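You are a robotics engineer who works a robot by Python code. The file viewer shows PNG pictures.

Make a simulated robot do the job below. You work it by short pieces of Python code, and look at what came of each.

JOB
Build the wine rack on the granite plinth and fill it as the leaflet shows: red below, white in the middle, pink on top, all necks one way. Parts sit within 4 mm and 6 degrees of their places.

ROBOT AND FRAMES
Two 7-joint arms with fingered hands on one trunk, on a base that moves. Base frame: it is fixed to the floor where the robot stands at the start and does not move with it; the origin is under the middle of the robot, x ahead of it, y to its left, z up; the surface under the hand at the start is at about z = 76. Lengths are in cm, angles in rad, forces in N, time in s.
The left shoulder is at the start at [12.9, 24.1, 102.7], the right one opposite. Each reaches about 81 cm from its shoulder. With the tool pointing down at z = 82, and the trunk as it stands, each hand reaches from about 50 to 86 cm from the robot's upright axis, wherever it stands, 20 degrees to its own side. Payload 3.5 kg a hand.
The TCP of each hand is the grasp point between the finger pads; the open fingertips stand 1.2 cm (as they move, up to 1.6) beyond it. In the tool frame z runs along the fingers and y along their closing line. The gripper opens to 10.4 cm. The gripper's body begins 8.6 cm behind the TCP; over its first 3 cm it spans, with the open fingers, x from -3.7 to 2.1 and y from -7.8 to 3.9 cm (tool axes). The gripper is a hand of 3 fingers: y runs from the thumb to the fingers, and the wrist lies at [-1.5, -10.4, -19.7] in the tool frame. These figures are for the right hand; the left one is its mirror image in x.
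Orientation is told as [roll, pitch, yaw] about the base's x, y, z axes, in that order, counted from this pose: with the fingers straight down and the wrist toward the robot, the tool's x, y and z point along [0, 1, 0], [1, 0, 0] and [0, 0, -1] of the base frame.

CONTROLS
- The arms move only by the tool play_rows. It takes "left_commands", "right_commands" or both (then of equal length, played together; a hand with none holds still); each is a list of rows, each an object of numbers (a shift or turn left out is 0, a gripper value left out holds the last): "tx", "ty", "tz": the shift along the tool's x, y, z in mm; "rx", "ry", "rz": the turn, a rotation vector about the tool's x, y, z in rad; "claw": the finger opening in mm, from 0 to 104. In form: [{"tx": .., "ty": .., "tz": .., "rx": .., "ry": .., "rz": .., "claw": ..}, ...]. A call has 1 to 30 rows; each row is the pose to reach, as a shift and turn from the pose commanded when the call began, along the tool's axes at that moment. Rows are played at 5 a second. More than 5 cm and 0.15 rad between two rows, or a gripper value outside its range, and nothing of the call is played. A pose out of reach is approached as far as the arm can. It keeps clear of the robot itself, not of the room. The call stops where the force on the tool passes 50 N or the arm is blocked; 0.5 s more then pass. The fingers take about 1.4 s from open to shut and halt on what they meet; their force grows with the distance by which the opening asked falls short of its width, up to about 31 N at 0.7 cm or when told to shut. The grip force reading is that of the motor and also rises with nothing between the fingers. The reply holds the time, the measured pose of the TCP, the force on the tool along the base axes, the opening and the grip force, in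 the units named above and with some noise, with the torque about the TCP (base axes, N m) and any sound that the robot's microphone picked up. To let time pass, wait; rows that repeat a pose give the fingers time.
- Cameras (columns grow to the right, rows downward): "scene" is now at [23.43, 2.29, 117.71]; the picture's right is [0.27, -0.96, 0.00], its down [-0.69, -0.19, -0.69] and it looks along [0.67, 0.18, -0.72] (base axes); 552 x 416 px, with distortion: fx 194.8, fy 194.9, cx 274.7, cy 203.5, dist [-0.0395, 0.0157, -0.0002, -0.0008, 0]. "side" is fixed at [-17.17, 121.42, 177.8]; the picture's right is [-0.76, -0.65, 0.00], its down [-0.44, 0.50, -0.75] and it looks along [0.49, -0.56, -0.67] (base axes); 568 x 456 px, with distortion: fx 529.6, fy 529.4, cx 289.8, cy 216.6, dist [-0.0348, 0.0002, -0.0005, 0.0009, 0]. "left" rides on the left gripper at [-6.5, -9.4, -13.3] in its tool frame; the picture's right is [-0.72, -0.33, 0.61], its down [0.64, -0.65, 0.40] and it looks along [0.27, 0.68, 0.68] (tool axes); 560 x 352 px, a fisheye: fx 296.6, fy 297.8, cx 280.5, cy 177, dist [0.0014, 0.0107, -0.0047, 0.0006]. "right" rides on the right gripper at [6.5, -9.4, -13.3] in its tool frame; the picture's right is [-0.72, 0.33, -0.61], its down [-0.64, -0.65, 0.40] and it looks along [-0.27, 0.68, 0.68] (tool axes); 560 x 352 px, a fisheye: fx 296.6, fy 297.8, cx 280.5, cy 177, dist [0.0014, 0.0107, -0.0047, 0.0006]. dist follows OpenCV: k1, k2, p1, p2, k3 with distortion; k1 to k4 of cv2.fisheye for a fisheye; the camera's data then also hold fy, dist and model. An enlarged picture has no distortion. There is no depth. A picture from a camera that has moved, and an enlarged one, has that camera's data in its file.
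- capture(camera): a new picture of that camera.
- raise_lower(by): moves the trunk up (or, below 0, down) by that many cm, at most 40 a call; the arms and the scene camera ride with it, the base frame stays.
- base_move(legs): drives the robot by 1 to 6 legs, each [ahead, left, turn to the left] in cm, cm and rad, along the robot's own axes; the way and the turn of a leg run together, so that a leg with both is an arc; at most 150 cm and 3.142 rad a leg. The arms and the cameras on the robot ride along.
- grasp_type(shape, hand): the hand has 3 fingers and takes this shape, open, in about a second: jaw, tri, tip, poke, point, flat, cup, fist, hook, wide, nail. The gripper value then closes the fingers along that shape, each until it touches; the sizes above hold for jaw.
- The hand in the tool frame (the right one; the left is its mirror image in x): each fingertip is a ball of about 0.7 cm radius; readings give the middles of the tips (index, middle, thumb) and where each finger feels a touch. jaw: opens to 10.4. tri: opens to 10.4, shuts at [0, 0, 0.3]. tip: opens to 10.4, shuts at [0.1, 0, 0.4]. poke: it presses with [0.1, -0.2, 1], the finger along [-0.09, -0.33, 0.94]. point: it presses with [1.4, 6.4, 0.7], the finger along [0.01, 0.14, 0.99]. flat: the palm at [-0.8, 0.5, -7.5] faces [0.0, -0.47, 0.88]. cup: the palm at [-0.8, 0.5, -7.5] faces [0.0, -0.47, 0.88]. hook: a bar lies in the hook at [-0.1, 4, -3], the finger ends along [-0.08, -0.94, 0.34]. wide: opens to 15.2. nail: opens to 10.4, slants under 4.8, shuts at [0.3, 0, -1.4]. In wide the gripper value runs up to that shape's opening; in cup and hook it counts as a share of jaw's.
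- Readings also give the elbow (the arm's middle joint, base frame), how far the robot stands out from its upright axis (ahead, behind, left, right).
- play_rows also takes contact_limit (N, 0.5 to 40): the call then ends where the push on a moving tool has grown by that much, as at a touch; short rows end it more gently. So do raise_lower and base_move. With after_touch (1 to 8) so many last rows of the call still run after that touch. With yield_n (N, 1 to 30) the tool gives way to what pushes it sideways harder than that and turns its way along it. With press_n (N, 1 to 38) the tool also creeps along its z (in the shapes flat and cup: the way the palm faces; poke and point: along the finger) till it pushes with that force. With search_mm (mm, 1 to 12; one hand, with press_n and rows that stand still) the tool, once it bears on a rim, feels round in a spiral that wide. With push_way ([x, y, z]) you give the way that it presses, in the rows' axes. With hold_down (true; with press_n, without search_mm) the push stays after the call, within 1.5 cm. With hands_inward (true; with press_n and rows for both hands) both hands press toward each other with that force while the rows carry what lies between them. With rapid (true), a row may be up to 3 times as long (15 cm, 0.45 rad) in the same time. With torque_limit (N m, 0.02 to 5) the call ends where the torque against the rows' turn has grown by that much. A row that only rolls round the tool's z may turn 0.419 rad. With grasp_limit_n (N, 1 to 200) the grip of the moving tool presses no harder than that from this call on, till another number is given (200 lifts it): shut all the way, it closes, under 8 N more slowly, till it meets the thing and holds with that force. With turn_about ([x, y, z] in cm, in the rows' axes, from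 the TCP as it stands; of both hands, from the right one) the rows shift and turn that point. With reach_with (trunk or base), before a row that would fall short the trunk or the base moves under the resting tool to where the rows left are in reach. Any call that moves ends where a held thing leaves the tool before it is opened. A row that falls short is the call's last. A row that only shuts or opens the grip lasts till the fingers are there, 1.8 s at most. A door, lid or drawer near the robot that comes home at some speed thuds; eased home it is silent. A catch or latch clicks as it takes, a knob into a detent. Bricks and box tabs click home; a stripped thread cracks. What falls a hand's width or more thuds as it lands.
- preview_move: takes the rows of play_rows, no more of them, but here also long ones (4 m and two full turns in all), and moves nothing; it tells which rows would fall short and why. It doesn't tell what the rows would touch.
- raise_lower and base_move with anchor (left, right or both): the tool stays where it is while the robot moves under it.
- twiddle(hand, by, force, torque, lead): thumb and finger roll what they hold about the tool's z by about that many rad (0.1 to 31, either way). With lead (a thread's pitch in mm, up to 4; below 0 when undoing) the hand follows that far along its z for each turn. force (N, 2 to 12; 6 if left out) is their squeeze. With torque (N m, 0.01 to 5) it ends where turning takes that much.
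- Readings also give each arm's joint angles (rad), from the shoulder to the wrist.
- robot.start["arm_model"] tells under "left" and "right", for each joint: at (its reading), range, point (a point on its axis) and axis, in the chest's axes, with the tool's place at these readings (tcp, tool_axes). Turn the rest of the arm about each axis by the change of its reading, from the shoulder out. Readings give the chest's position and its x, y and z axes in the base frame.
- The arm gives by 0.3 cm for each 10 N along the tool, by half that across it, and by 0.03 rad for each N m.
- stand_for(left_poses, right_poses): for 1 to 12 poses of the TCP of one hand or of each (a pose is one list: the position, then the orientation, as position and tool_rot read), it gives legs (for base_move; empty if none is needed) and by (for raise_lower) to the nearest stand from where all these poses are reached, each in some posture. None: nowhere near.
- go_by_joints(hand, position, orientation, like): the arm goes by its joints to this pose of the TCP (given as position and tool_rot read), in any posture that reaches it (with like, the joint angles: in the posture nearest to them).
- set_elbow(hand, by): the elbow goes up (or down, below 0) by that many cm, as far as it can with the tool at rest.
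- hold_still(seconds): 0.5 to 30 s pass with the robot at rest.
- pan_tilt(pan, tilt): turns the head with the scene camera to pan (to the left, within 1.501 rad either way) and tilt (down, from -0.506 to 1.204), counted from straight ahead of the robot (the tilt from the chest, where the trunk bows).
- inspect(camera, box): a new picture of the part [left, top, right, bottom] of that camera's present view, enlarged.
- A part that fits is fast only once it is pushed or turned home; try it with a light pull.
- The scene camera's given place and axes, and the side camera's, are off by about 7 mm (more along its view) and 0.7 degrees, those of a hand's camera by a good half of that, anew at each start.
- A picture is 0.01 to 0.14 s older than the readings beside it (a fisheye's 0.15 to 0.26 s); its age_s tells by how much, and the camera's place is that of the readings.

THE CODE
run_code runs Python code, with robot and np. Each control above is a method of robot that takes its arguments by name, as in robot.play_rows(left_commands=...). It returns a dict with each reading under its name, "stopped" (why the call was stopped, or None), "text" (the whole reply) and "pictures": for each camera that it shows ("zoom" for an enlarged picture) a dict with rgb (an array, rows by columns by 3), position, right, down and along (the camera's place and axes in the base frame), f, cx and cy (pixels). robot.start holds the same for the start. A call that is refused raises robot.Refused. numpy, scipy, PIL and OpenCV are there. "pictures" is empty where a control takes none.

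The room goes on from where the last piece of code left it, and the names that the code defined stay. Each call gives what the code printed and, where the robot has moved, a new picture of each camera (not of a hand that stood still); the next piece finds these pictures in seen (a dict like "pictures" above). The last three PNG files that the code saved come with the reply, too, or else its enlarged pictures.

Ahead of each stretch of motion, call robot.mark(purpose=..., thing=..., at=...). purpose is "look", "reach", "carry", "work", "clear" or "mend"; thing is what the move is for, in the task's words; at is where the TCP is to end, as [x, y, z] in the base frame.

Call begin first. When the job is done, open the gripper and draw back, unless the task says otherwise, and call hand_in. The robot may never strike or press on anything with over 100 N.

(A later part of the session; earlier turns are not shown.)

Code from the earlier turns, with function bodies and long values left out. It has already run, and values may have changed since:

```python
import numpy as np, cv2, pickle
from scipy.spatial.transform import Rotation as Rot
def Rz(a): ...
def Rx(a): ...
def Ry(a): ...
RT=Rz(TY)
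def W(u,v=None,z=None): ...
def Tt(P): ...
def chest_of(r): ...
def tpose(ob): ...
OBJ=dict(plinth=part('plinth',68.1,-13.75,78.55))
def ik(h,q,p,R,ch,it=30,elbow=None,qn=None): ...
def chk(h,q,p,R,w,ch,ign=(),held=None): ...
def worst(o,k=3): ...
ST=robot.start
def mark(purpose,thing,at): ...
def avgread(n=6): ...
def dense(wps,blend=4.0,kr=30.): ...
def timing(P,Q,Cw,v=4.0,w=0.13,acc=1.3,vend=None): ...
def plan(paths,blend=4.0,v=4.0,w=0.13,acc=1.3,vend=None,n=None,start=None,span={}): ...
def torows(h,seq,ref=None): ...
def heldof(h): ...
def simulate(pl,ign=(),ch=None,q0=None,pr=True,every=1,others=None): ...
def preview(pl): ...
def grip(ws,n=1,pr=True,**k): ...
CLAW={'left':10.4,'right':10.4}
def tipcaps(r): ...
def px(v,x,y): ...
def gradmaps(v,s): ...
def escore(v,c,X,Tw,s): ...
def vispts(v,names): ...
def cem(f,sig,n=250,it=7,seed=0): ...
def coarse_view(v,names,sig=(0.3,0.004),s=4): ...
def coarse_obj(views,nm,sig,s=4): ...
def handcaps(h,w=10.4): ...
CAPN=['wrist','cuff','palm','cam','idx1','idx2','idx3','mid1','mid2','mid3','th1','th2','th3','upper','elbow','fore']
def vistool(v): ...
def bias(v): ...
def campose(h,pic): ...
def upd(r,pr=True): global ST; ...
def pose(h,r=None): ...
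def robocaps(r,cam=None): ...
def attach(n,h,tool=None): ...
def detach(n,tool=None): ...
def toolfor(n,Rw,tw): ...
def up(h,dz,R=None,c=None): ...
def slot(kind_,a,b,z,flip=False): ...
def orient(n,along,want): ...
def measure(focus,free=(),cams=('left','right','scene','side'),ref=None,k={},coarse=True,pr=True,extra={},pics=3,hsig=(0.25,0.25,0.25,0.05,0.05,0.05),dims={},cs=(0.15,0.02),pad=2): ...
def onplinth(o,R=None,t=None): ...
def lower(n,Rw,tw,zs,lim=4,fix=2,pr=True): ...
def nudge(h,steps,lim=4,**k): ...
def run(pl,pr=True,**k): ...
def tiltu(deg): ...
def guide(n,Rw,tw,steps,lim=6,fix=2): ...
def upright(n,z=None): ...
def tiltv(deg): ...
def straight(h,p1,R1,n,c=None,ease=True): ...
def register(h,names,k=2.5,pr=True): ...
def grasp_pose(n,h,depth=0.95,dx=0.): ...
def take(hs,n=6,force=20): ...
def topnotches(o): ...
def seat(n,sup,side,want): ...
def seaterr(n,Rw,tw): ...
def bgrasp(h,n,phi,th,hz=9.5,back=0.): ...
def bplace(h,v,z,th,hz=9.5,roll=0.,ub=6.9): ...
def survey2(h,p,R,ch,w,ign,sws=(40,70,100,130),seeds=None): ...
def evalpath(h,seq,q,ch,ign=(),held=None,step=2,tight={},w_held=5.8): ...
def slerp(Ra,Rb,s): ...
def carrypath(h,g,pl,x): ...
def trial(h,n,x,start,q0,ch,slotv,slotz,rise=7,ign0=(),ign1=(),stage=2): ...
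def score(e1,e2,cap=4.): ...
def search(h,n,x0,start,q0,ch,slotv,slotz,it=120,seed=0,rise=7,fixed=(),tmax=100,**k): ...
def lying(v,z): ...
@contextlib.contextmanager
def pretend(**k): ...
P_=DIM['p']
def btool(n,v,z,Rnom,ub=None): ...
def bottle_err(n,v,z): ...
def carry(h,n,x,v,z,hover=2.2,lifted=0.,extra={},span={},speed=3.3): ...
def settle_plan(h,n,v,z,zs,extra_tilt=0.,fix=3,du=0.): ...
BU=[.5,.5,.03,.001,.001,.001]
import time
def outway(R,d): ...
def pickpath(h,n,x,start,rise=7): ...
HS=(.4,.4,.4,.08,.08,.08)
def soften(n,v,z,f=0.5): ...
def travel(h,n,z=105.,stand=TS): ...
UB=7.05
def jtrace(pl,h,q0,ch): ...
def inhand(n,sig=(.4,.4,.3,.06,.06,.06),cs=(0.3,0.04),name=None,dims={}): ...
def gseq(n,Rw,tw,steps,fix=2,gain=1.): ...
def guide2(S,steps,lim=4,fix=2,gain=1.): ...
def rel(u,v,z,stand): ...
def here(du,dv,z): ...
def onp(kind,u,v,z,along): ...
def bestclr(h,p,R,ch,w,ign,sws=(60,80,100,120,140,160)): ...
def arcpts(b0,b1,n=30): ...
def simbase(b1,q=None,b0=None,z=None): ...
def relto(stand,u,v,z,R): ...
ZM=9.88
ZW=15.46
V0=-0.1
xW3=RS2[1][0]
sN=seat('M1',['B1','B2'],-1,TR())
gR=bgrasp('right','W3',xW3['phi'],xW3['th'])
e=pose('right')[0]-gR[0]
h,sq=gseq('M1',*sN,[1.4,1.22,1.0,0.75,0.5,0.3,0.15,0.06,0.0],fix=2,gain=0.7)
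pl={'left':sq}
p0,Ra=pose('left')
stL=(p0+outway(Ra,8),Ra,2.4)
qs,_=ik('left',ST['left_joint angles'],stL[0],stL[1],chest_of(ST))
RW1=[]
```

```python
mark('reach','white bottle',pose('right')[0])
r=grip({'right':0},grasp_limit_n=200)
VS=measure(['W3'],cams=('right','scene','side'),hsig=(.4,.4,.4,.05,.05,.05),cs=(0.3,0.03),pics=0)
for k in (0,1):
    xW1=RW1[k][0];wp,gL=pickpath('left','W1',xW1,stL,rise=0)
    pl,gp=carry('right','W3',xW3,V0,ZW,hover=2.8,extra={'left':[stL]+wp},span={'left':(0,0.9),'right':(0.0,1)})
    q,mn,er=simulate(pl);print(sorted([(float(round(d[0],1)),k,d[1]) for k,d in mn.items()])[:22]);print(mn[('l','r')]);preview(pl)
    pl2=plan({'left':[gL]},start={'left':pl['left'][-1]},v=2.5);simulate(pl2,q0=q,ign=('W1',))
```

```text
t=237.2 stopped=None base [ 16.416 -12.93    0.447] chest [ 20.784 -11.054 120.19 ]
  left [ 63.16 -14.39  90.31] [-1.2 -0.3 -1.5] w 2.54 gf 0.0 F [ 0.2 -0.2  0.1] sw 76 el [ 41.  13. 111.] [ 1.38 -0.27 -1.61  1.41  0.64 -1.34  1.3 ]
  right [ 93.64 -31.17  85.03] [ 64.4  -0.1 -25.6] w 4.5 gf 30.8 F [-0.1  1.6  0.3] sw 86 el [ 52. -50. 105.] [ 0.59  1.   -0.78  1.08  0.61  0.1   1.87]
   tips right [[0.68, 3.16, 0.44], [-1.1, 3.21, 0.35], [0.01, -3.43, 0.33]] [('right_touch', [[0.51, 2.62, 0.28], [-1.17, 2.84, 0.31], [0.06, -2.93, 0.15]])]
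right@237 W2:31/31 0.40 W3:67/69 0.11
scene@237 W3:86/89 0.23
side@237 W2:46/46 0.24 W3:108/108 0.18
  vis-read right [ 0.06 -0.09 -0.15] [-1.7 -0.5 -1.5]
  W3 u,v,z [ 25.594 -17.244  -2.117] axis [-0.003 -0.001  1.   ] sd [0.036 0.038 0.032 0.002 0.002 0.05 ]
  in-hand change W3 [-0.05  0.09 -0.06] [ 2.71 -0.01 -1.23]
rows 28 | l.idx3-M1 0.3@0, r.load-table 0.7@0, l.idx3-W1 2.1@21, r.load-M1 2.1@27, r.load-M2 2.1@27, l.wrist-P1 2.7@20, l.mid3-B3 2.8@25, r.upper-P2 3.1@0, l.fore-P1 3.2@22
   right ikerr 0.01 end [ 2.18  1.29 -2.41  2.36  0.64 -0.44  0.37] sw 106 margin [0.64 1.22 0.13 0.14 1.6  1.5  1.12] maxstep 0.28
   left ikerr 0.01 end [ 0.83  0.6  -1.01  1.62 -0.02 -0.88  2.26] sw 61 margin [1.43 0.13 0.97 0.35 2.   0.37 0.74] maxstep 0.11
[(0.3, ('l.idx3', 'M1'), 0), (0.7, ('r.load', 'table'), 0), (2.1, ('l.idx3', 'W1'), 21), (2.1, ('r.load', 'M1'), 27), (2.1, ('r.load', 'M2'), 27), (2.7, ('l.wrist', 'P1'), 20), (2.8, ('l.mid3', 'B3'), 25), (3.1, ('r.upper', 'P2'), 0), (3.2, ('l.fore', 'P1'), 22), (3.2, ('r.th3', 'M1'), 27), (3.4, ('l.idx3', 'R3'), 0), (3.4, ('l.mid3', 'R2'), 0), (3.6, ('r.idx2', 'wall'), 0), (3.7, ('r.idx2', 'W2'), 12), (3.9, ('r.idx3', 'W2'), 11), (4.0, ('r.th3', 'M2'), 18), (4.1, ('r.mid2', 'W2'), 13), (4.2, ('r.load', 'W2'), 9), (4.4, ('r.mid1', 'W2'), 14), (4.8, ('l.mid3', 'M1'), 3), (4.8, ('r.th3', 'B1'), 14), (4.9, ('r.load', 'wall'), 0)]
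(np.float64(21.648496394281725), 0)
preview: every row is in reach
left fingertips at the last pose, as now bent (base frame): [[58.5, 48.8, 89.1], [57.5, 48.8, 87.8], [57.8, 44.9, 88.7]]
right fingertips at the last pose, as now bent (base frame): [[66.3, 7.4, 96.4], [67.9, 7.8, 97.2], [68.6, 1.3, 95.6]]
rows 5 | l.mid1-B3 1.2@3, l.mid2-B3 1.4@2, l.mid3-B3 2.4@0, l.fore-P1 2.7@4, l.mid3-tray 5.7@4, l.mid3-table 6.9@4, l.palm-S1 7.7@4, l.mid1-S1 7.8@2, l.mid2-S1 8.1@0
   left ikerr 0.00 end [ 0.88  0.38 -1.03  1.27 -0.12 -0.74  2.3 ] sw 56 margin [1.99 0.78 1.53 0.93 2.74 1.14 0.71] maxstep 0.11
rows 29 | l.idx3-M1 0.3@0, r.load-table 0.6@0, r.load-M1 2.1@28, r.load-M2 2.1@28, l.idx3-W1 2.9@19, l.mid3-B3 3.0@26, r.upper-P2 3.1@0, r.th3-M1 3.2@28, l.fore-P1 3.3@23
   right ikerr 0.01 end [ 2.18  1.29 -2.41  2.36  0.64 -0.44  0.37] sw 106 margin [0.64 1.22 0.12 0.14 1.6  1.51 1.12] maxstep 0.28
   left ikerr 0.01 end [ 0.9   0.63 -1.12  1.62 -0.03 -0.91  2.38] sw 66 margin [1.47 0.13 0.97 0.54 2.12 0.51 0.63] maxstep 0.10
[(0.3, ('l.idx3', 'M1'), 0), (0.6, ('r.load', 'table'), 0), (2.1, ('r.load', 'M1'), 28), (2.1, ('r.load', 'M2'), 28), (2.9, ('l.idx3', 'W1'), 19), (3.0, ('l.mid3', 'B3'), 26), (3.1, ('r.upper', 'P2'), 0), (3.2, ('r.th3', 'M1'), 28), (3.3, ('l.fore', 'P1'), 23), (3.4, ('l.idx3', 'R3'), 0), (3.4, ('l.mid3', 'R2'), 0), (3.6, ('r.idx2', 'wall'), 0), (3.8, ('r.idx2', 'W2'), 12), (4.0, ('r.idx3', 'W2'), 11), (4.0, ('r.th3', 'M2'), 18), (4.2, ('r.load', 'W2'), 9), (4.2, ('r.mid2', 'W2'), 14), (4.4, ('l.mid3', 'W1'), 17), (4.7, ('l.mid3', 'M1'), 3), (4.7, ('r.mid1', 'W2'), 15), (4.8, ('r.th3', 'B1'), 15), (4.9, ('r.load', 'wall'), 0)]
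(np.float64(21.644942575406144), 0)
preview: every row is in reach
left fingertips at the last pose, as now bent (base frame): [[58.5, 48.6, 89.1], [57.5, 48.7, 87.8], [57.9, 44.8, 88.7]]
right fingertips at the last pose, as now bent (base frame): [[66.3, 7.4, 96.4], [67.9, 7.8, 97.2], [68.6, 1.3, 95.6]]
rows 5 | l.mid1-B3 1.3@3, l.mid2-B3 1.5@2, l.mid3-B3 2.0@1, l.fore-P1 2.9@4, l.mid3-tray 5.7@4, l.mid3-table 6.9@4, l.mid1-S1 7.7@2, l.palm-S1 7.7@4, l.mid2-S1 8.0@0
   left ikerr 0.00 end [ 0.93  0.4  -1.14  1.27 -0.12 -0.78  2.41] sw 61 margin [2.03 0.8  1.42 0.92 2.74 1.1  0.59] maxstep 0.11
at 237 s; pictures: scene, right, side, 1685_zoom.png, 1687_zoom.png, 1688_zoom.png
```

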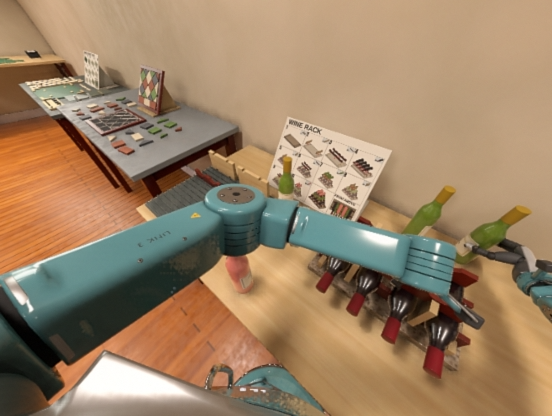

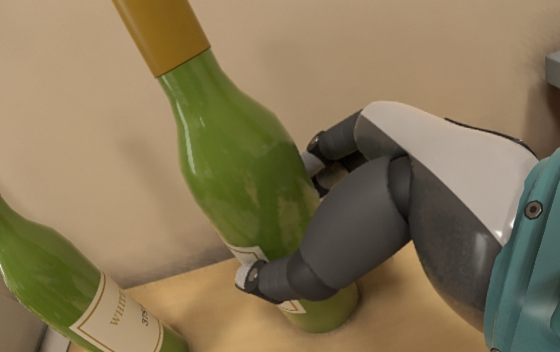

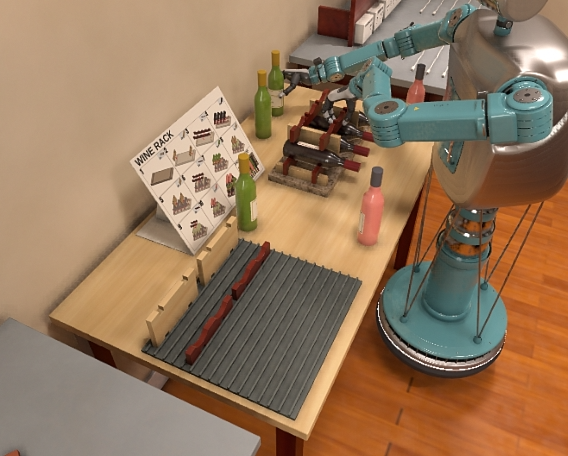

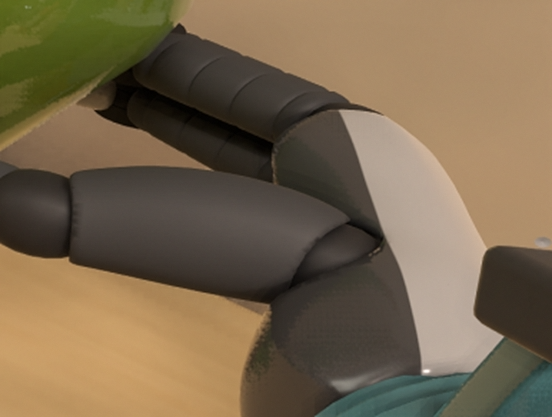

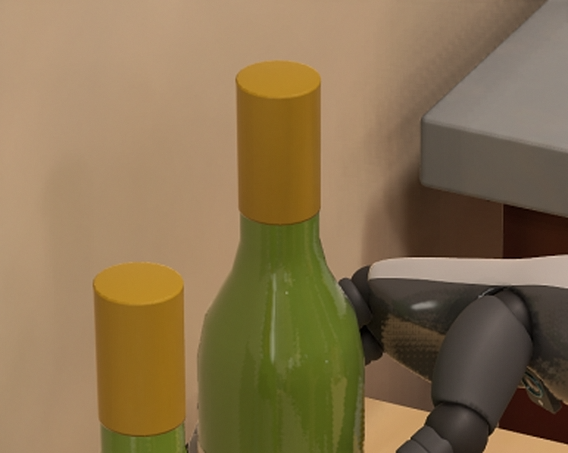

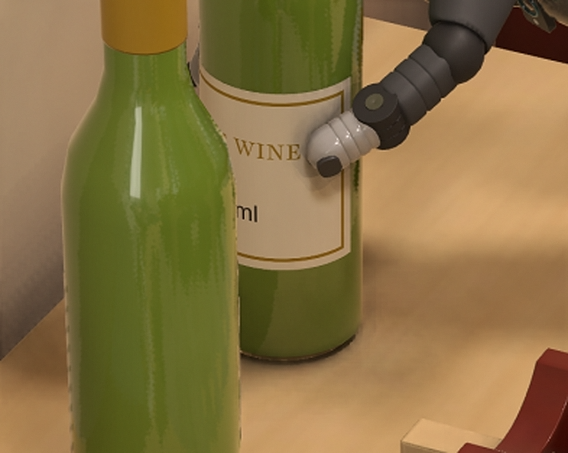

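```python
def search_carry(h,n,x0,v,z,it=400,seed=0,tmax=25,rl=(4,14),q0=None):
    rs=np.random.RandomState(seed);g=pose(h);held=OBJ[n];ch=chest_of(ST);q0=ST[h+'_joint angles'] if q0 is None else q0;L=len(CAPN)
    endf=lambda lb,f:np.where(((lb==L)|((lb>=4)&(lb<=12)))&(f>0.8),4.,0)
    T={k:endf for k in OBJ if (OBJ[k]['kind']!='bottle' or abs(OBJ[k]['R'][2,2])<0.5)};T['table']=lambda lb,f:np.where((lb==L)&(f<0.2),4.,0)
    for k in ('wall','B3'): 
        if k not in T or k=='B3': T[k]=lambda lb,f:np.where(f<0.2,2.,0)
    def ev(x):
        pl=btool(n,v,z,bplace(h,v,z,x['th'],roll=x['roll'],ub=UB)[1])
        s3=plan({h:carrypath(h,g,pl,x)+[pl]},start={h:(g[0],g[1],0)},blend=5,v=3.5)[h];e=evalpath(h,s3,q0,ch,(),held,tight=T)
        return min(e['clr'],4.5)+min(e['clr']-2,0)*1.5-4*max(0,e['err']-0.05)-0.08*e['rows']-10*max(0,e['dq']-0.17)+2*min(e['mg'],0.3)+6*min(e['mgp'],0.2)-0.15*abs(x['roll']-np.clip(x['roll'],*rl)),e
    sg=dict(lift=2.5,over=2.,s2=0.1,v2=3.,r2=0.2,roll=2.5);lim=dict(lift=(4,22),over=(5,18),s2=(0.2,0.8),roll=rl);x=dict(x0);b,E=ev(x);t0=time.time()
    for i in range(it):
        if time.time()-t0>tmax: break
        y=dict(x)
        for key in rs.choice(list(sg),rs.randint(1,3),replace=False):
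            y[key]=np.array(y[key],float)+rs.randn(*np.shape(y[key]))*sg[key]*rs.choice([0.5,1,2])
            if key in lim: y[key]=np.clip(y[key],*lim[key])
        s,F=ev(y)
        if s>b: x,E,b=y,F,s
    print(n,'score %.2f'%b,{k:np.round(v,2).tolist() for k,v in x.items()},'\n   ',{k:(np.round(v,2).tolist() if not isinstance(v,(str,bool,np.bool_)) else v) for k,v in E.items()})
    return b,x
C3=[search_carry('right','W3',xW3,V0,ZW,seed=s,it=600) for s in range(3)]
xW3=max(C3,key=lambda z:z[0])[1];xW1=RW1[1][0];wp,gL=pickpath('left','W1',xW1,stL,rise=0)
pl,gp=carry('right','W3',xW3,V0,ZW,hover=2.8,extra={'left':[stL]+wp},span={'left':(0,0.95),'right':(0.0,1)})
q,mn,er=simulate(pl);print(sorted([(float(round(d[0],1)),k,d[1]) for k,d in mn.items()])[:22]);print(mn[('l','r')],mn[('r','body')]);preview(pl);
```

```text
W3 score 2.82 {'phi': 64.54, 'th': 25.79, 'v1': [1.5, -11.5, 5.3], 's1': 0.17, 'lift': 4.61, 'over': 5.0, 's2': 0.39, 'v2': [-2.01, 5.86, 5.57], 'r2': [-0.6, -0.14, 0.27], 'roll': 14.0} 
    {'ok': np.True_, 'err': 0.01, 'q': [1.13, 1.38, -1.4, 2.32, 0.68, -0.45, 0.12], 'clr': 3.24, 'who': 'upper-P2@0/22', 'dq': 0.17, 'rows': 22, 'mg': 0.2, 'mgp': 0.16, 'sw': 95.42}
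W3 score 2.66 {'phi': 64.54, 'th': 25.79, 'v1': [1.5, -11.5, 5.3], 's1': 0.17, 'lift': 9.78, 'over': 5.0, 's2': 0.48, 'v2': [-1.25, 6.21, 3.41], 'r2': [-0.6, -0.1, 0.08], 'roll': 14.0} 
    {'ok': np.True_, 'err': 0.01, 'q': [1.05, 1.37, -1.31, 2.32, 0.7, -0.46, 0.08], 'clr': 3.24, 'who': 'upper-P2@0/24', 'dq': 0.14, 'rows': 24, 'mg': 0.2, 'mgp': 0.16, 'sw': 94.3}
W3 score 2.65 {'phi': 64.54, 'th': 25.79, 'v1': [1.5, -11.5, 5.3], 's1': 0.17, 'lift': 8.42, 'over': 5.0, 's2': 0.51, 'v2': [-8.43, 14.21, 5.8], 'r2': [-0.55, 0.13, 0.21], 'roll': 14.0} 
    {'ok': np.True_, 'err': 0.01, 'q': [1.12, 1.38, -1.39, 2.32, 0.68, -0.45, 0.11], 'clr': 3.24, 'who': 'idx3-W2@8/24', 'dq': 0.17, 'rows': 24, 'mg': 0.2, 'mgp': 0.16, 'sw': 95.31}
rows 27 | l.idx3-M1 0.3@0, r.load-table 0.6@0, r.load-M1 2.1@26, r.load-M2 2.1@26, l.idx3-W1 2.7@18, l.mid3-B3 3.0@25, r.th3-M1 3.1@26, r.upper-P2 3.1@0, l.fore-P1 3.3@23
   right ikerr 0.01 end [ 1.24  1.4  -1.42  2.35  0.82 -0.49  0.06] sw 94 margin [1.67 1.15 1.14 0.15 1.96 1.36 1.14] maxstep 0.14
   left ikerr 0.00 end [ 0.9   0.63 -1.12  1.62 -0.03 -0.91  2.38] sw 66 margin [1.47 0.13 0.97 0.54 2.12 0.51 0.63] maxstep 0.10
[(0.3, ('l.idx3', 'M1'), 0), (0.6, ('r.load', 'table'), 0), (2.1, ('r.load', 'M1'), 26), (2.1, ('r.load', 'M2'), 26), (2.7, ('l.idx3', 'W1'), 18), (3.0, ('l.mid3', 'B3'), 25), (3.1, ('r.th3', 'M1'), 26), (3.1, ('r.upper', 'P2'), 0), (3.3, ('l.fore', 'P1'), 23), (3.4, ('l.idx3', 'R3'), 0), (3.4, ('l.mid3', 'R2'), 0), (3.6, ('r.idx2', 'wall'), 0), (3.9, ('l.mid3', 'W1'), 17), (4.0, ('r.idx3', 'W2'), 10), (4.4, ('r.load', 'W2'), 12), (4.4, ('r.mid2', 'W2'), 12), (4.7, ('r.th3', 'M2'), 18), (4.8, ('l.mid3', 'M1'), 3), (4.9, ('r.load', 'wall'), 0), (5.2, ('l.mid1', 'M2'), 0), (5.2, ('r.th3', 'B1'), 12), (5.7, ('l.th3', 'M1'), 4)]
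(np.float64(20.248217988777796), 3) (np.float64(14.768665724782842), 24)
preview: every row is in reach
left fingertips at the last pose, as now bent (base frame): [[58.5, 48.6, 89.1], [57.5, 48.7, 87.8], [57.9, 44.8, 88.7]]
right fingertips at the last pose, as now bent (base frame): [[66.3, 7.4, 96.6], [67.9, 7.7, 97.4], [68.6, 1.4, 95.4]]
at 237 s; pictures: scene, side
```

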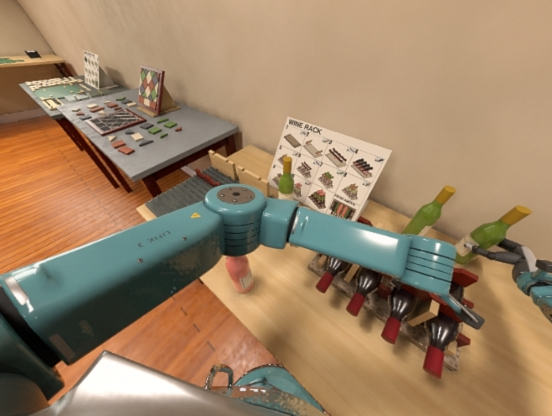

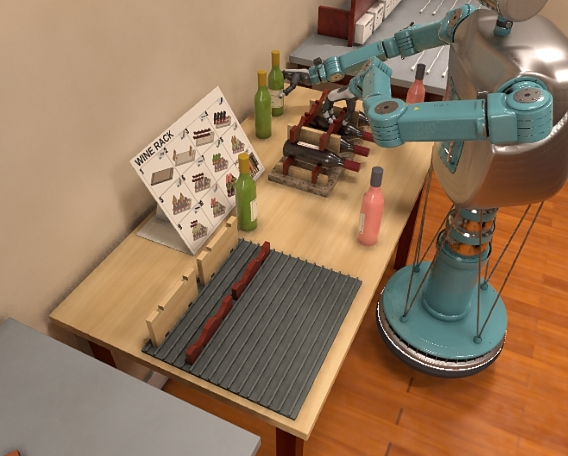

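```python
mark('carry','white bottle',gp[0])
r=run(pl)
VS=measure(['W3','M1','M2'],cams=('right','scene','side'),cs=(0.3,0.05),hsig=HS)
bottle_err('W3',V0,ZW)
print(ST['right_fingertips'],ST.get('right_touch'))
```

```text
t=243.0 stopped=None base [ 16.416 -12.93    0.447] chest [ 20.82  -11.221 120.09 ]
  left [68.47 29.22 88.84] [-53.5  -0.2  71.3] w 7.19 gf 0.2 F [0.2 0.8 0.3] sw 73 el [ 24.  35. 104.] [ 1.    0.65 -1.26  1.62 -0.01 -0.92  2.48]
  right [ 66.29 -14.4   96.33] [-25.5 -14.2  90.1] w 4.15 gf 30.8 F [ 0.  -0.9 -6.5] sw 95 el [ 52. -55. 117.] [ 1.33  1.42 -1.52  2.36  0.82 -0.47  0.06]
   miss right [-0.01 -0.27 -0.03] [3.3 5.  3. ]
   miss left [ 0.17  0.19 -0.01] [6.  6.8 3.3]
right@243 plinth:32/38 0.24 L1:30/30 0.14 L2:24/24 0.14 M1:167/167 0.16 M2:96/97 0.24 S2:112/118 0.34 B1:83/87 0.14 B2:40/40 0.15 B3:36/36 0.42 B4:7/7 0.22 W1:67/77 0.30 W2:17/17 0.34 W3:64/64 0.11 R1:57/60 0.20 R2:98/101 0.19 R3:44/48 0.18 R4:12/12 0.28 P1:7/13 0.27
scene@243 plinth:57/58 0.26 F1:6/8 0.34 F2:35/35 0.41 L1:49/50 0.29 L2:69/69 0.35 M1:271/282 0.16 M2:166/174 0.17 B1:76/94 0.32 B2:140/191 0.26 W2:34/37 0.51 W3:80/86 0.40 R1:46/48 0.55 R2:113/115 0.31 R3:62/62 0.21 R4:22/22 0.49
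side@243 plinth:34/35 0.17 F1:6/6 0.38 M1:219/223 0.17 M2:181/187 0.24 B1:45/46 0.26 B2:115/116 0.24 W3:92/121 0.34 R1:13/13 0.66 R2:88/88 0.32 R3:92/94 0.37 R4:37/37 0.30
  vis-read right [ 0.01 -0.07  0.16] [ 1.4 -3.   2.3]
  W3 u,v,z [ 7.348 -0.606 17.66 ] axis [-0.991 -0.026  0.132] sd [0.018 0.037 0.029 0.076 0.024 0.011]
  in-hand change W3 [ 0.01 -0.39  0.7 ] [ 4.39  7.57 -1.68]
  bottle error at rear rail [ 0.32 -0.56  2.5 ] front rail [ 0.41 -0.81  3.77]
[[0.63, 2.89, 0.42], [-1.1, 3.21, 0.35], [-0.04, -3.31, 0.3]] [[0.48, 2.49, 0.33], [-1.07, 2.72, 0.44], [-0.1, -2.91, 0.2]]
at 243 s; pictures: scene, right, left, side, a.png, b.png, c.png
```

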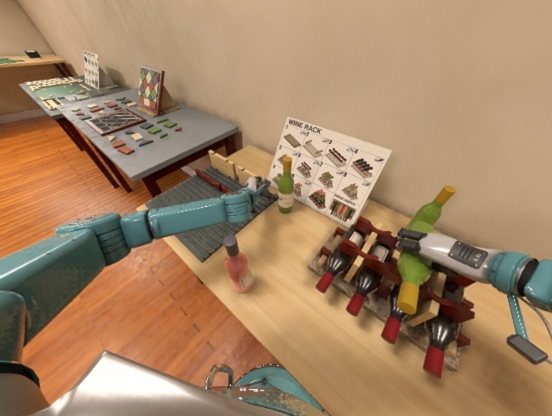

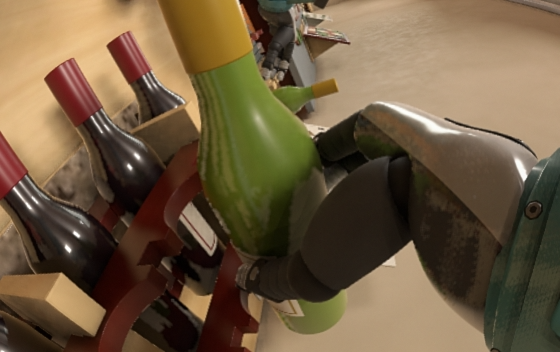

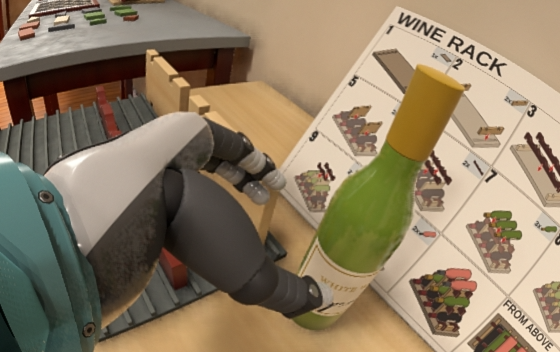

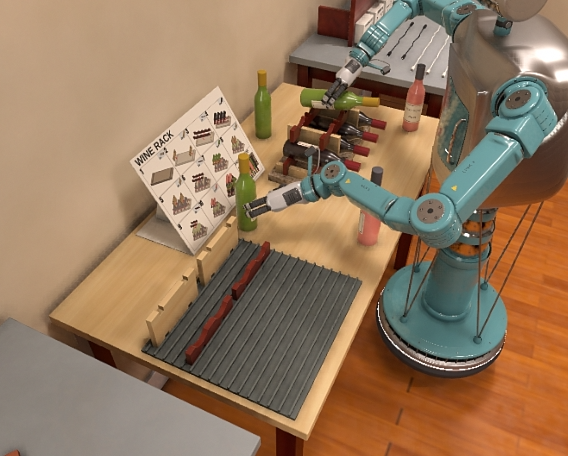

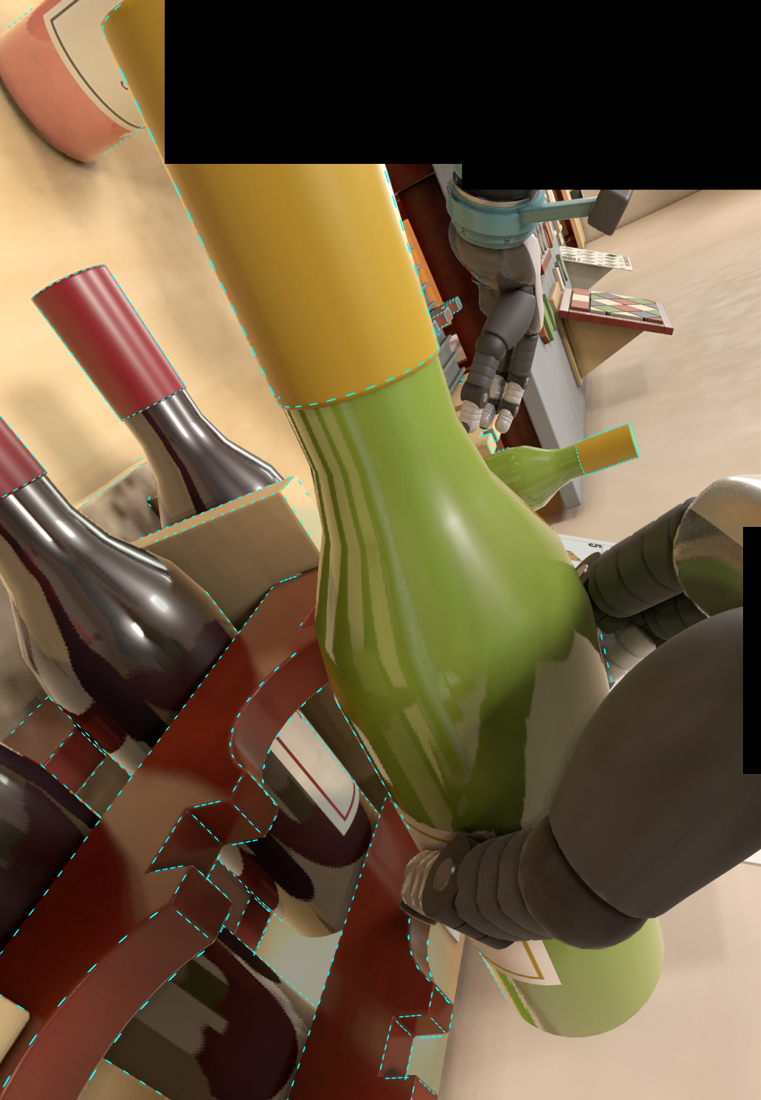

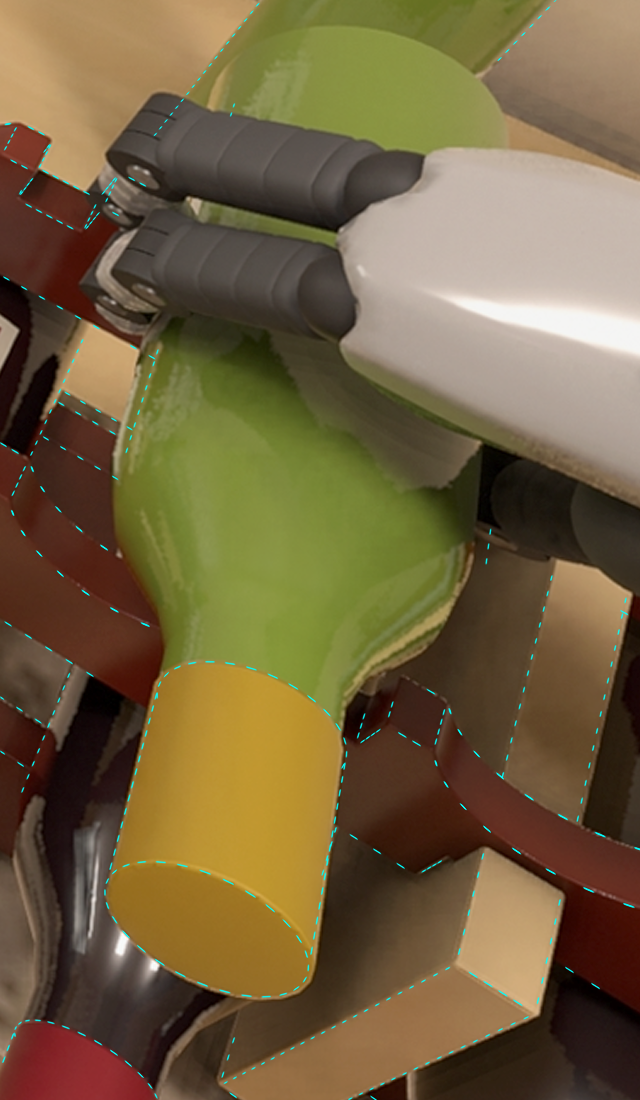

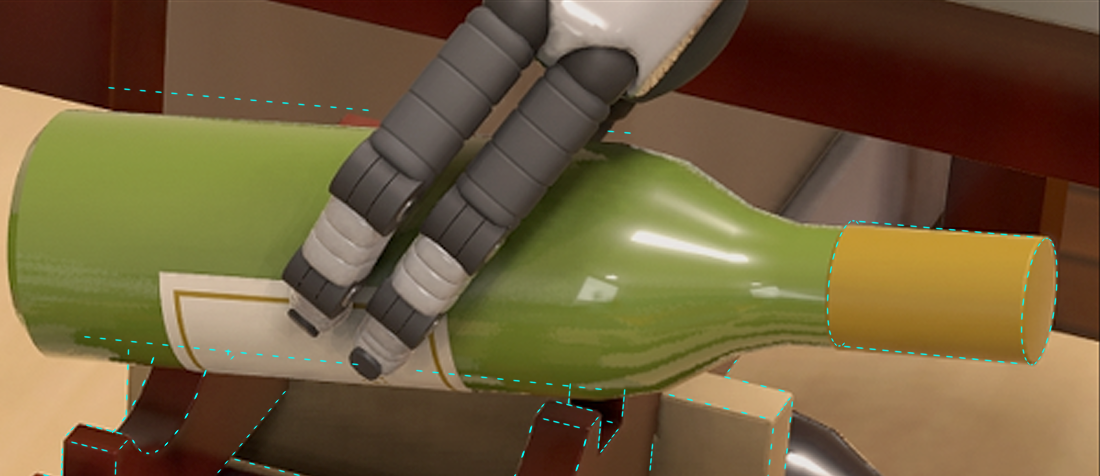

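```python
def tweak(n,pitch=0.,yaw=0.,piv=21.):
    o=OBJ[n];p,R=pose(o['hand']);Rw=R@o['R'];tw=p+R@o['t'];c=tw+Rw[:,2]*piv;Q=Rz(np.radians(yaw))@RT@Ry(np.radians(pitch))@RT.T
    o['R']=R.T@Q@Rw;o['t']=R.T@(c+Q@(tw-c)-p)
tweak('W3',pitch=1.5,yaw=-0.5);bottle_err('W3',V0,ZW)
VS=measure(['W3','M1','M2'],cams=('right','scene','side'),cs=(0.1,0.01),hsig=HS)
bottle_err('W3',V0,ZW)
```

```text
bottle error at rear rail [ 0.25 -0.73  2.02] front rail [ 0.37 -0.89  3.54]
right@243 plinth:33/38 0.25 L1:30/30 0.18 L2:24/24 0.09 M1:166/166 0.17 M2:97/99 0.26 S2:118/122 0.39 B1:83/86 0.15 B2:38/38 0.18 B3:38/38 0.48 B4:7/7 0.21 W1:68/77 0.40 W3:64/64 0.15 R1:57/60 0.17 R2:97/101 0.21 R3:43/47 0.15 R4:12/12 0.33 P1:8/13 0.38
scene@243 plinth:55/57 0.25 F1:6/8 0.31 F2:35/35 0.41 L1:50/50 0.29 L2:68/68 0.32 M1:275/285 0.16 M2:170/176 0.19 B1:79/95 0.30 B2:139/191 0.25 W2:36/39 0.50 W3:88/91 0.23 R1:46/48 0.53 R2:114/117 0.31 R3:62/62 0.22 R4:22/22 0.52
side@243 plinth:35/35 0.17 F1:6/6 0.40 M1:213/215 0.20 M2:178/185 0.21 B1:44/44 0.24 B2:116/117 0.28 W3:124/124 0.18 R1:13/13 0.59 R2:88/89 0.34 R3:93/94 0.41 R4:37/37 0.33
  vis-read right [ 0.    0.01 -0.01] [0.1 0.2 0.4]
  W3 u,v,z [ 7.271 -0.09  17.294] axis [-0.988 -0.049  0.149] sd [0.013 0.023 0.018 0.075 0.026 0.012]
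  in-hand change W3 [-0.    0.71 -0.01] [-0.71 -0.07 -1.83]
  bottle error at rear rail [ 0.25 -0.1   2.18] front rail [ 0.37 -0.58  3.61]
at 243 s; pictures: a.png, b.png, c.png
```

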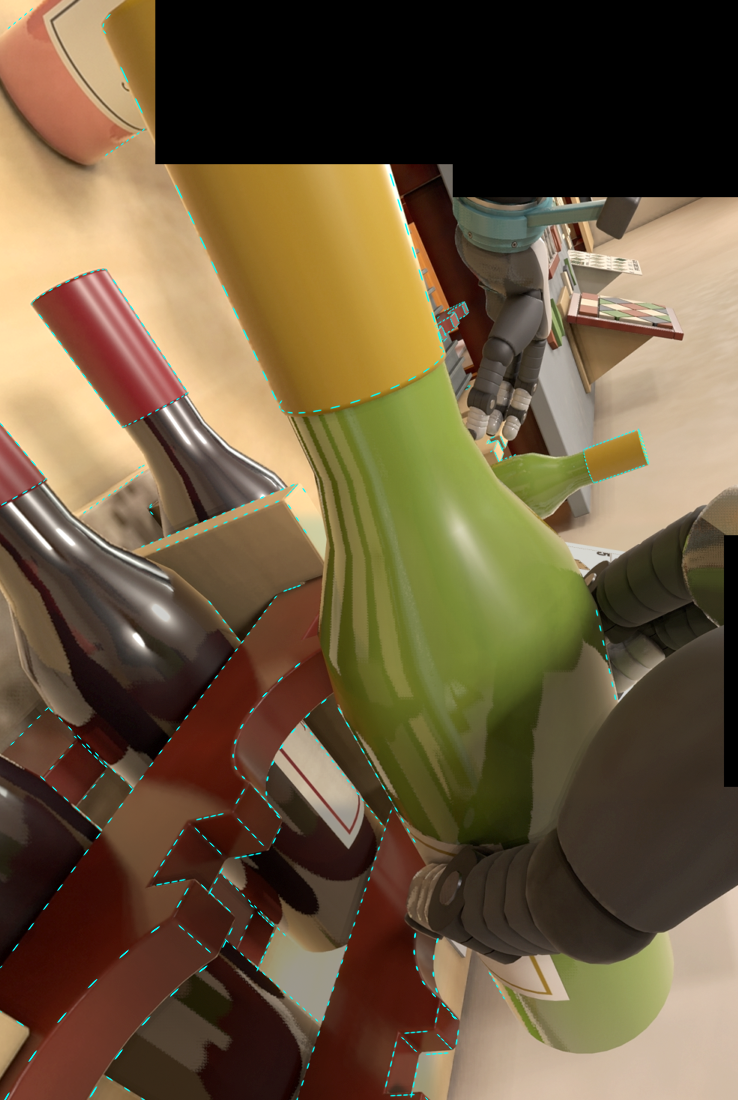

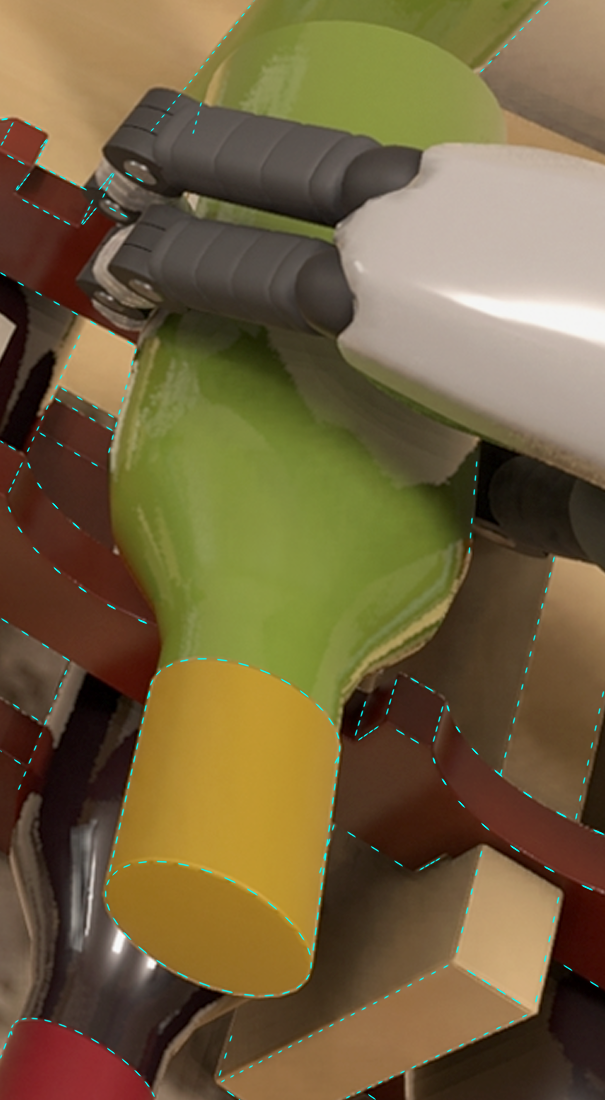

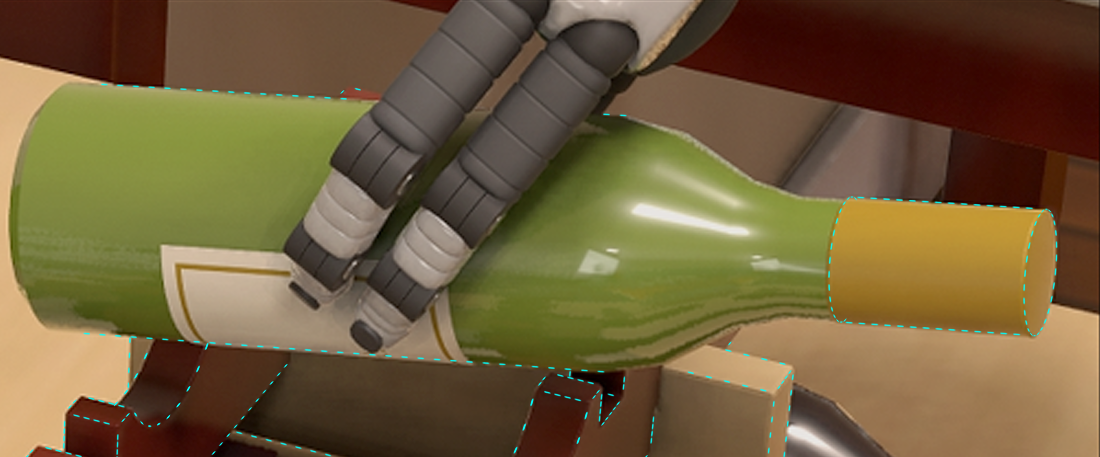

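```python
VS=measure(['W1','B3'],free=['W1'],cams=('left','scene','side'),extra={'W1':BU},cs=(0.2,0.001),pics=1)
print(tpose(OBJ['W1']).round(2))
gL=bgrasp('left','W1',xW1['phi'],xW1['th'],hz=8.2)
ZS=[2.8,2.5,2.1,1.7,1.3,0.9,0.6,0.35,0.15,0.0,-0.12,-0.24,-0.34]
pl=settle_plan('right','W3',V0,ZW,ZS,fix=4)
pL=plan({'left':[(gL[0],gL[1],7.4)]},n=9,v=2.5)['left'];pl['left']=pL+[pL[-1]]*(len(ZS)-9)
q,mn,er=simulate(pl);print(sorted([(float(round(d[0],1)),k,d[1]) for k,d in mn.items()])[:22]);preview(pl);
```

```text
left@243 S1:9/9 0.05 B3:63/64 0.09 B4:77/77 0.33 W1:124/126 0.11
scene@243 B3:89/92 0.24 B4:15/15 0.03 W1:126/131 0.22
side@243 S1:130/130 0.11 B3:199/201 0.17 B4:28/28 0.17 W1:116/117 0.25
  vis-read left [-0.08 -0.05 -0.14] [-1.8  0.8  0.2]
  W1 u,v,z [ 5.791 41.09  -2.097] axis [-0.001  0.002  1.   ] sd [0.019 0.018 0.017 0.001 0.001 0.001]
[ 73.91  27.05  76.04  -0.1   -0.08 -16.12]
rows 13 | r.load-M1 -0.3@12, r.load-M2 -0.3@12, l.th3-W1 0.7@7, r.th2-M1 0.7@12, r.th3-M1 1.2@7, l.mid1-B3 1.3@7, l.mid2-B3 1.5@4, l.mid3-B3 2.0@2, l.fore-P1 3.3@8
   right ikerr 0.01 end [ 1.1   1.36 -1.48  2.39  0.14 -0.54  0.48] sw 96 margin [1.67 1.15 1.06 0.09 2.19 1.44 2.52] maxstep 0.15
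   left ikerr 0.01 end [ 1.01  0.43 -1.27  1.27 -0.1  -0.78  2.52] sw 69 margin [1.96 0.83 1.29 0.91 2.76 1.09 0.48] maxstep 0.06
[(-0.3, ('r.load', 'M1'), 12), (-0.3, ('r.load', 'M2'), 12), (0.7, ('l.th3', 'W1'), 7), (0.7, ('r.th2', 'M1'), 12), (1.2, ('r.th3', 'M1'), 7), (1.3, ('l.mid1', 'B3'), 7), (1.5, ('l.mid2', 'B3'), 4), (2.0, ('l.mid3', 'B3'), 2), (3.3, ('l.fore', 'P1'), 8), (3.6, ('r.th2', 'B1'), 12), (3.6, ('r.th3', 'R3'), 12), (4.0, ('r.load', 'R2'), 12), (4.0, ('r.load', 'R3'), 12), (4.2, ('r.idx3', 'B2'), 12), (4.4, ('r.th3', 'B1'), 5), (4.6, ('r.mid3', 'M2'), 12), (5.1, ('r.idx3', 'R2'), 12), (5.1, ('r.th3', 'M2'), 5), (5.4, ('r.load', 'B1'), 12), (5.4, ('r.load', 'B2'), 12), (5.6, ('l.mid3', 'tray'), 8), (6.7, ('l.mid3', 'table'), 8)]
preview: every row is in reach
left fingertips at the last pose, as now bent (base frame): [[64.2, 50.6, 85.0], [63.3, 50.7, 83.6], [63.4, 41.8, 84.6]]
right fingertips at the last pose, as now bent (base frame): [[66.1, 7.6, 93.0], [67.5, 8.0, 94.0], [68.2, 1.8, 91.9]]
at 243 s; pictures: scene, side, a.png
```

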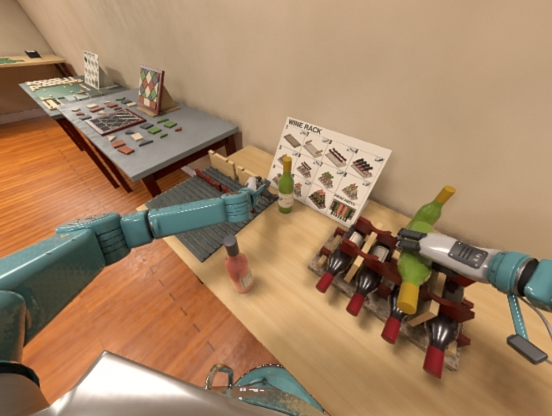

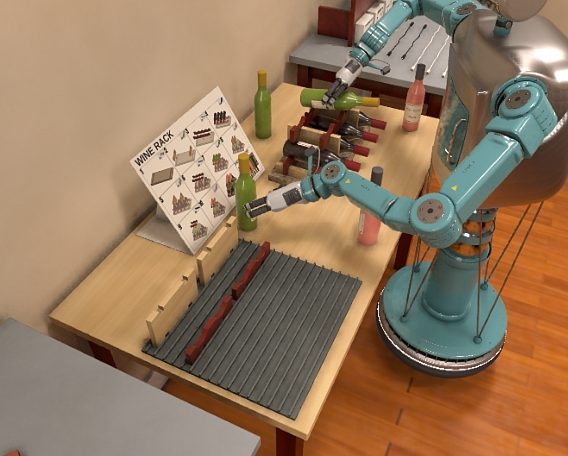

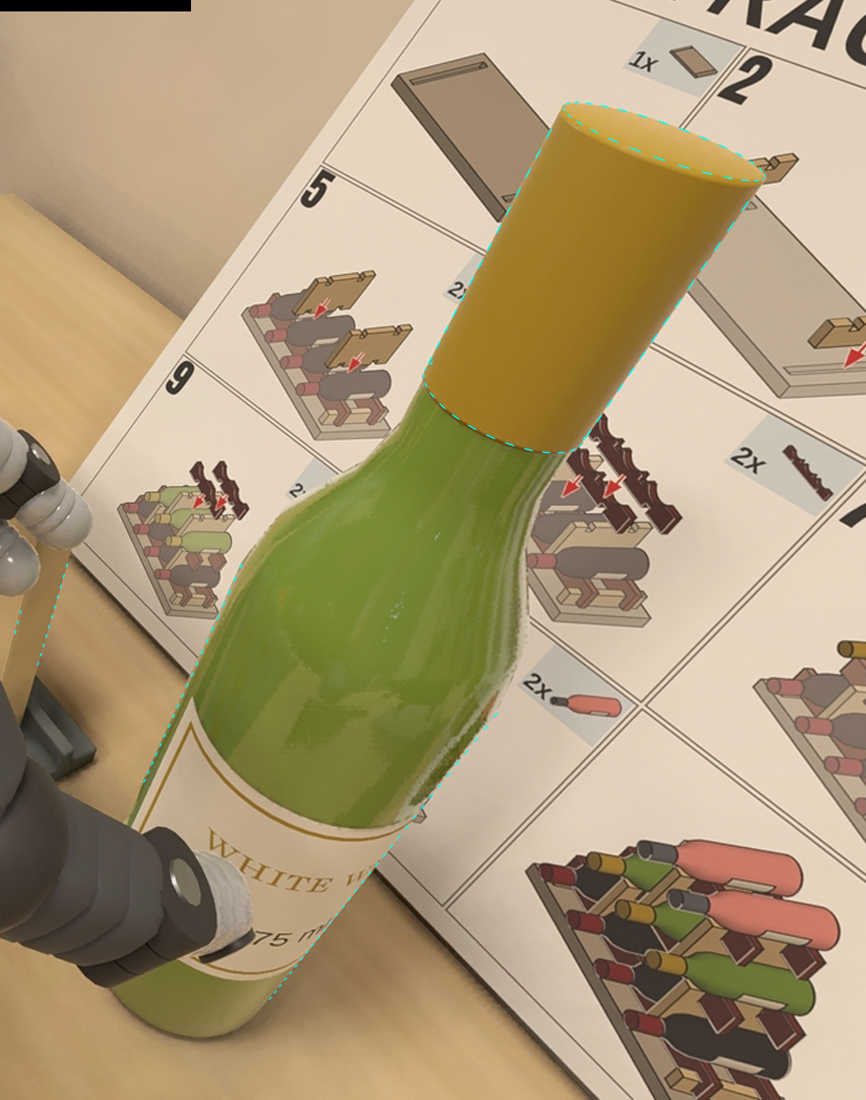

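```python
def settle_plan(h,n,v,z,zs,extra_tilt=0.,fix=3,du=0.,droll=0.):
    o=OBJ[n];p0,Ra=pose(h);Rn=RT@Rx(np.radians(droll)*(1 if h=='right' else -1))@RT.T@Ra;p1,Rb=btool(n,v,z,Rn);Rb=tiltv(-extra_tilt)@Rb;p1=p1+W(du,0,0);rv=Rot.from_matrix(Ra.T@Rb).as_rotvec();seq=[]
    for i,dz in enumerate(zs):
        s=min(1,(i+1)/fix);p=p0+(p1-p0)*s;p[2]=p1[2]+dz;seq.append((p,Ra@Rot.from_rotvec(rv*s).as_matrix(),CLAW[h]))
    return {h:seq}
for dr in (0,-4,-8):
    pl=settle_plan('right','W3',V0,ZW,ZS,fix=5,droll=dr);q,mn,er=simulate(pl)
    o=chk('right',q['right'],pl['right'][-1][0]+[0,0,0.34],pl['right'][-1][1],7.0,chest_of(ST),());print('open',worst(o,4))
```

```text
rows 13 | r.load-M1 -0.3@12, r.load-M2 -0.3@12, r.th2-M1 0.7@12, r.th3-M1 1.2@7, r.th2-B1 3.6@12, r.th3-R3 3.6@12, r.load-R3 4.0@12, r.load-R2 4.0@12, r.idx3-B2 4.2@12
   right ikerr 0.01 end [ 1.1   1.36 -1.48  2.39  0.14 -0.54  0.48] sw 96 margin [1.66 1.15 1.06 0.09 2.16 1.45 2.53] maxstep 0.12
open th2-M1 0.8, th3-B1 3.3, th3-R3 3.7, idx3-B2 4.0
rows 13 | r.load-M1 -0.3@12, r.load-M2 -0.3@12, r.th2-M1 0.9@12, r.th3-M1 1.1@10, r.th2-B1 3.8@12, r.th3-R3 3.8@12, r.th3-B1 3.9@10, r.load-R3 4.0@12, r.load-R2 4.0@12
   right ikerr 0.01 end [ 1.16  1.33 -1.5   2.4   0.27 -0.63  0.36] sw 95 margin [1.65 1.16 1.06 0.08 2.14 1.36 2.64] maxstep 0.10
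open th2-M1 1.1, th3-B1 3.3, idx3-B2 3.8, th3-R3 3.9
rows 13 | r.load-M1 -0.3@12, r.load-M2 -0.3@12, r.idx3-M1 1.1@12, r.th3-M1 2.0@4, r.th3-B1 3.9@12, r.th3-R3 4.0@12, r.idx3-B2 4.0@12, r.load-R3 4.0@12, r.load-R2 4.0@12
   right ikerr 0.00 end [ 1.21  1.3  -1.52  2.41  0.37 -0.72  0.28] sw 93 margin [1.65 1.17 1.05 0.08 2.13 1.27 2.73] maxstep 0.08
open th2-M1 1.3, th3-B1 3.3, idx3-B2 3.7, th3-R3 4.2
at 243 s; pictures: none, as the robot has not moved
```

```python
pl=settle_plan('right','W3',V0,ZW,ZS,fix=5,droll=-4,extra_tilt=0.3);pl['left']=pL+[pL[-1]]*(len(ZS)-9)
r=run(pl,contact_limit=6.5)
VS=measure(['W3','M1','M2'],cams=('right','scene','side'),cs=(0.2,0.02),hsig=(.3,.3,.3,.05,.05,.05),pics=3)
bottle_err('W3',V0,ZW)
```

```text
t=247.6 stopped=stopped in row 13 (right hand): the force on the tool changed by as much as was asked; the commanded pose now lies on the row's line, as far along as the tool got base [ 16.416 -12.93    0.447] chest [ 20.783 -11.023 120.24 ]
  left [73.71 27.01 84.68] [-53.9   0.2  71.3] w 7.19 gf 0.0 F [-1.4  0.3  0. ] sw 67 el [ 28.  30. 102.] [ 0.99  0.42 -1.25  1.27 -0.11 -0.79  2.5 ]
  right [ 65.91 -14.04  93.35] [-34.7 -10.4  89.9] w 4.19 gf 30.8 F [-1.6  0.2 -3.6] sw 96 el [ 53. -54. 116.] [ 1.21  1.34 -1.56  2.41  0.26 -0.62  0.38]
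   miss right [-0.12 -0.    0.41] [1.8 3.2 4.1]
   miss left [ 0.05 -0.16  0.12] [-2.9  2.   2.8]
right@248 plinth:42/45 0.31 F2:4/4 0.73 L1:32/32 0.19 M1:108/109 0.14 M2:75/77 0.27 S1:136/138 0.29 S2:69/69 0.27 B1:59/64 0.20 B2:13/13 0.19 B3:29/29 0.24 B4:24/24 0.29 W1:75/81 0.37 W2:25/26 0.51 W3:57/57 0.11 R1:26/28 0.15 R2:74/77 0.17 R3:25/25 0.07 R4:10/10 0.44
scene@248 plinth:48/50 0.43 F1:5/5 0.12 F2:35/35 0.35 L1:44/44 0.21 L2:42/42 0.11 M1:236/262 0.18 M2:147/155 0.21 B1:72/84 0.38 B2:151/193 0.28 W2:45/45 0.36 W3:100/100 0.23 R1:48/48 0.56 R2:105/105 0.34 R3:51/51 0.29 R4:8/8 0.51
side@248 plinth:33/35 0.37 F1:6/6 0.66 M1:165/172 0.31 M2:184/185 0.19 B1:16/16 0.14 B2:108/109 0.31 W3:112/114 0.30 R1:24/24 0.55 R2:79/80 0.29 R3:70/72 0.35 R4:21/21 0.59
  vis-read right [ 0.01  0.01 -0.14] [-2.1 -0.7  1.3]
  W3 u,v,z [ 7.014 -0.014 15.573] axis [-1.    -0.012 -0.004] sd [0.011 0.018 0.021 0.048 0.014 0.001]
  in-hand change W3 [-0.14  0.05 -0.07] [ 0.77  0.   -0.99]
  bottle error at rear rail [-0.04  0.06  0.1 ] front rail [-0.04 -0.06  0.07]
at 248 s; pictures: scene, right, left, side, a.png, b.png, c.png
```

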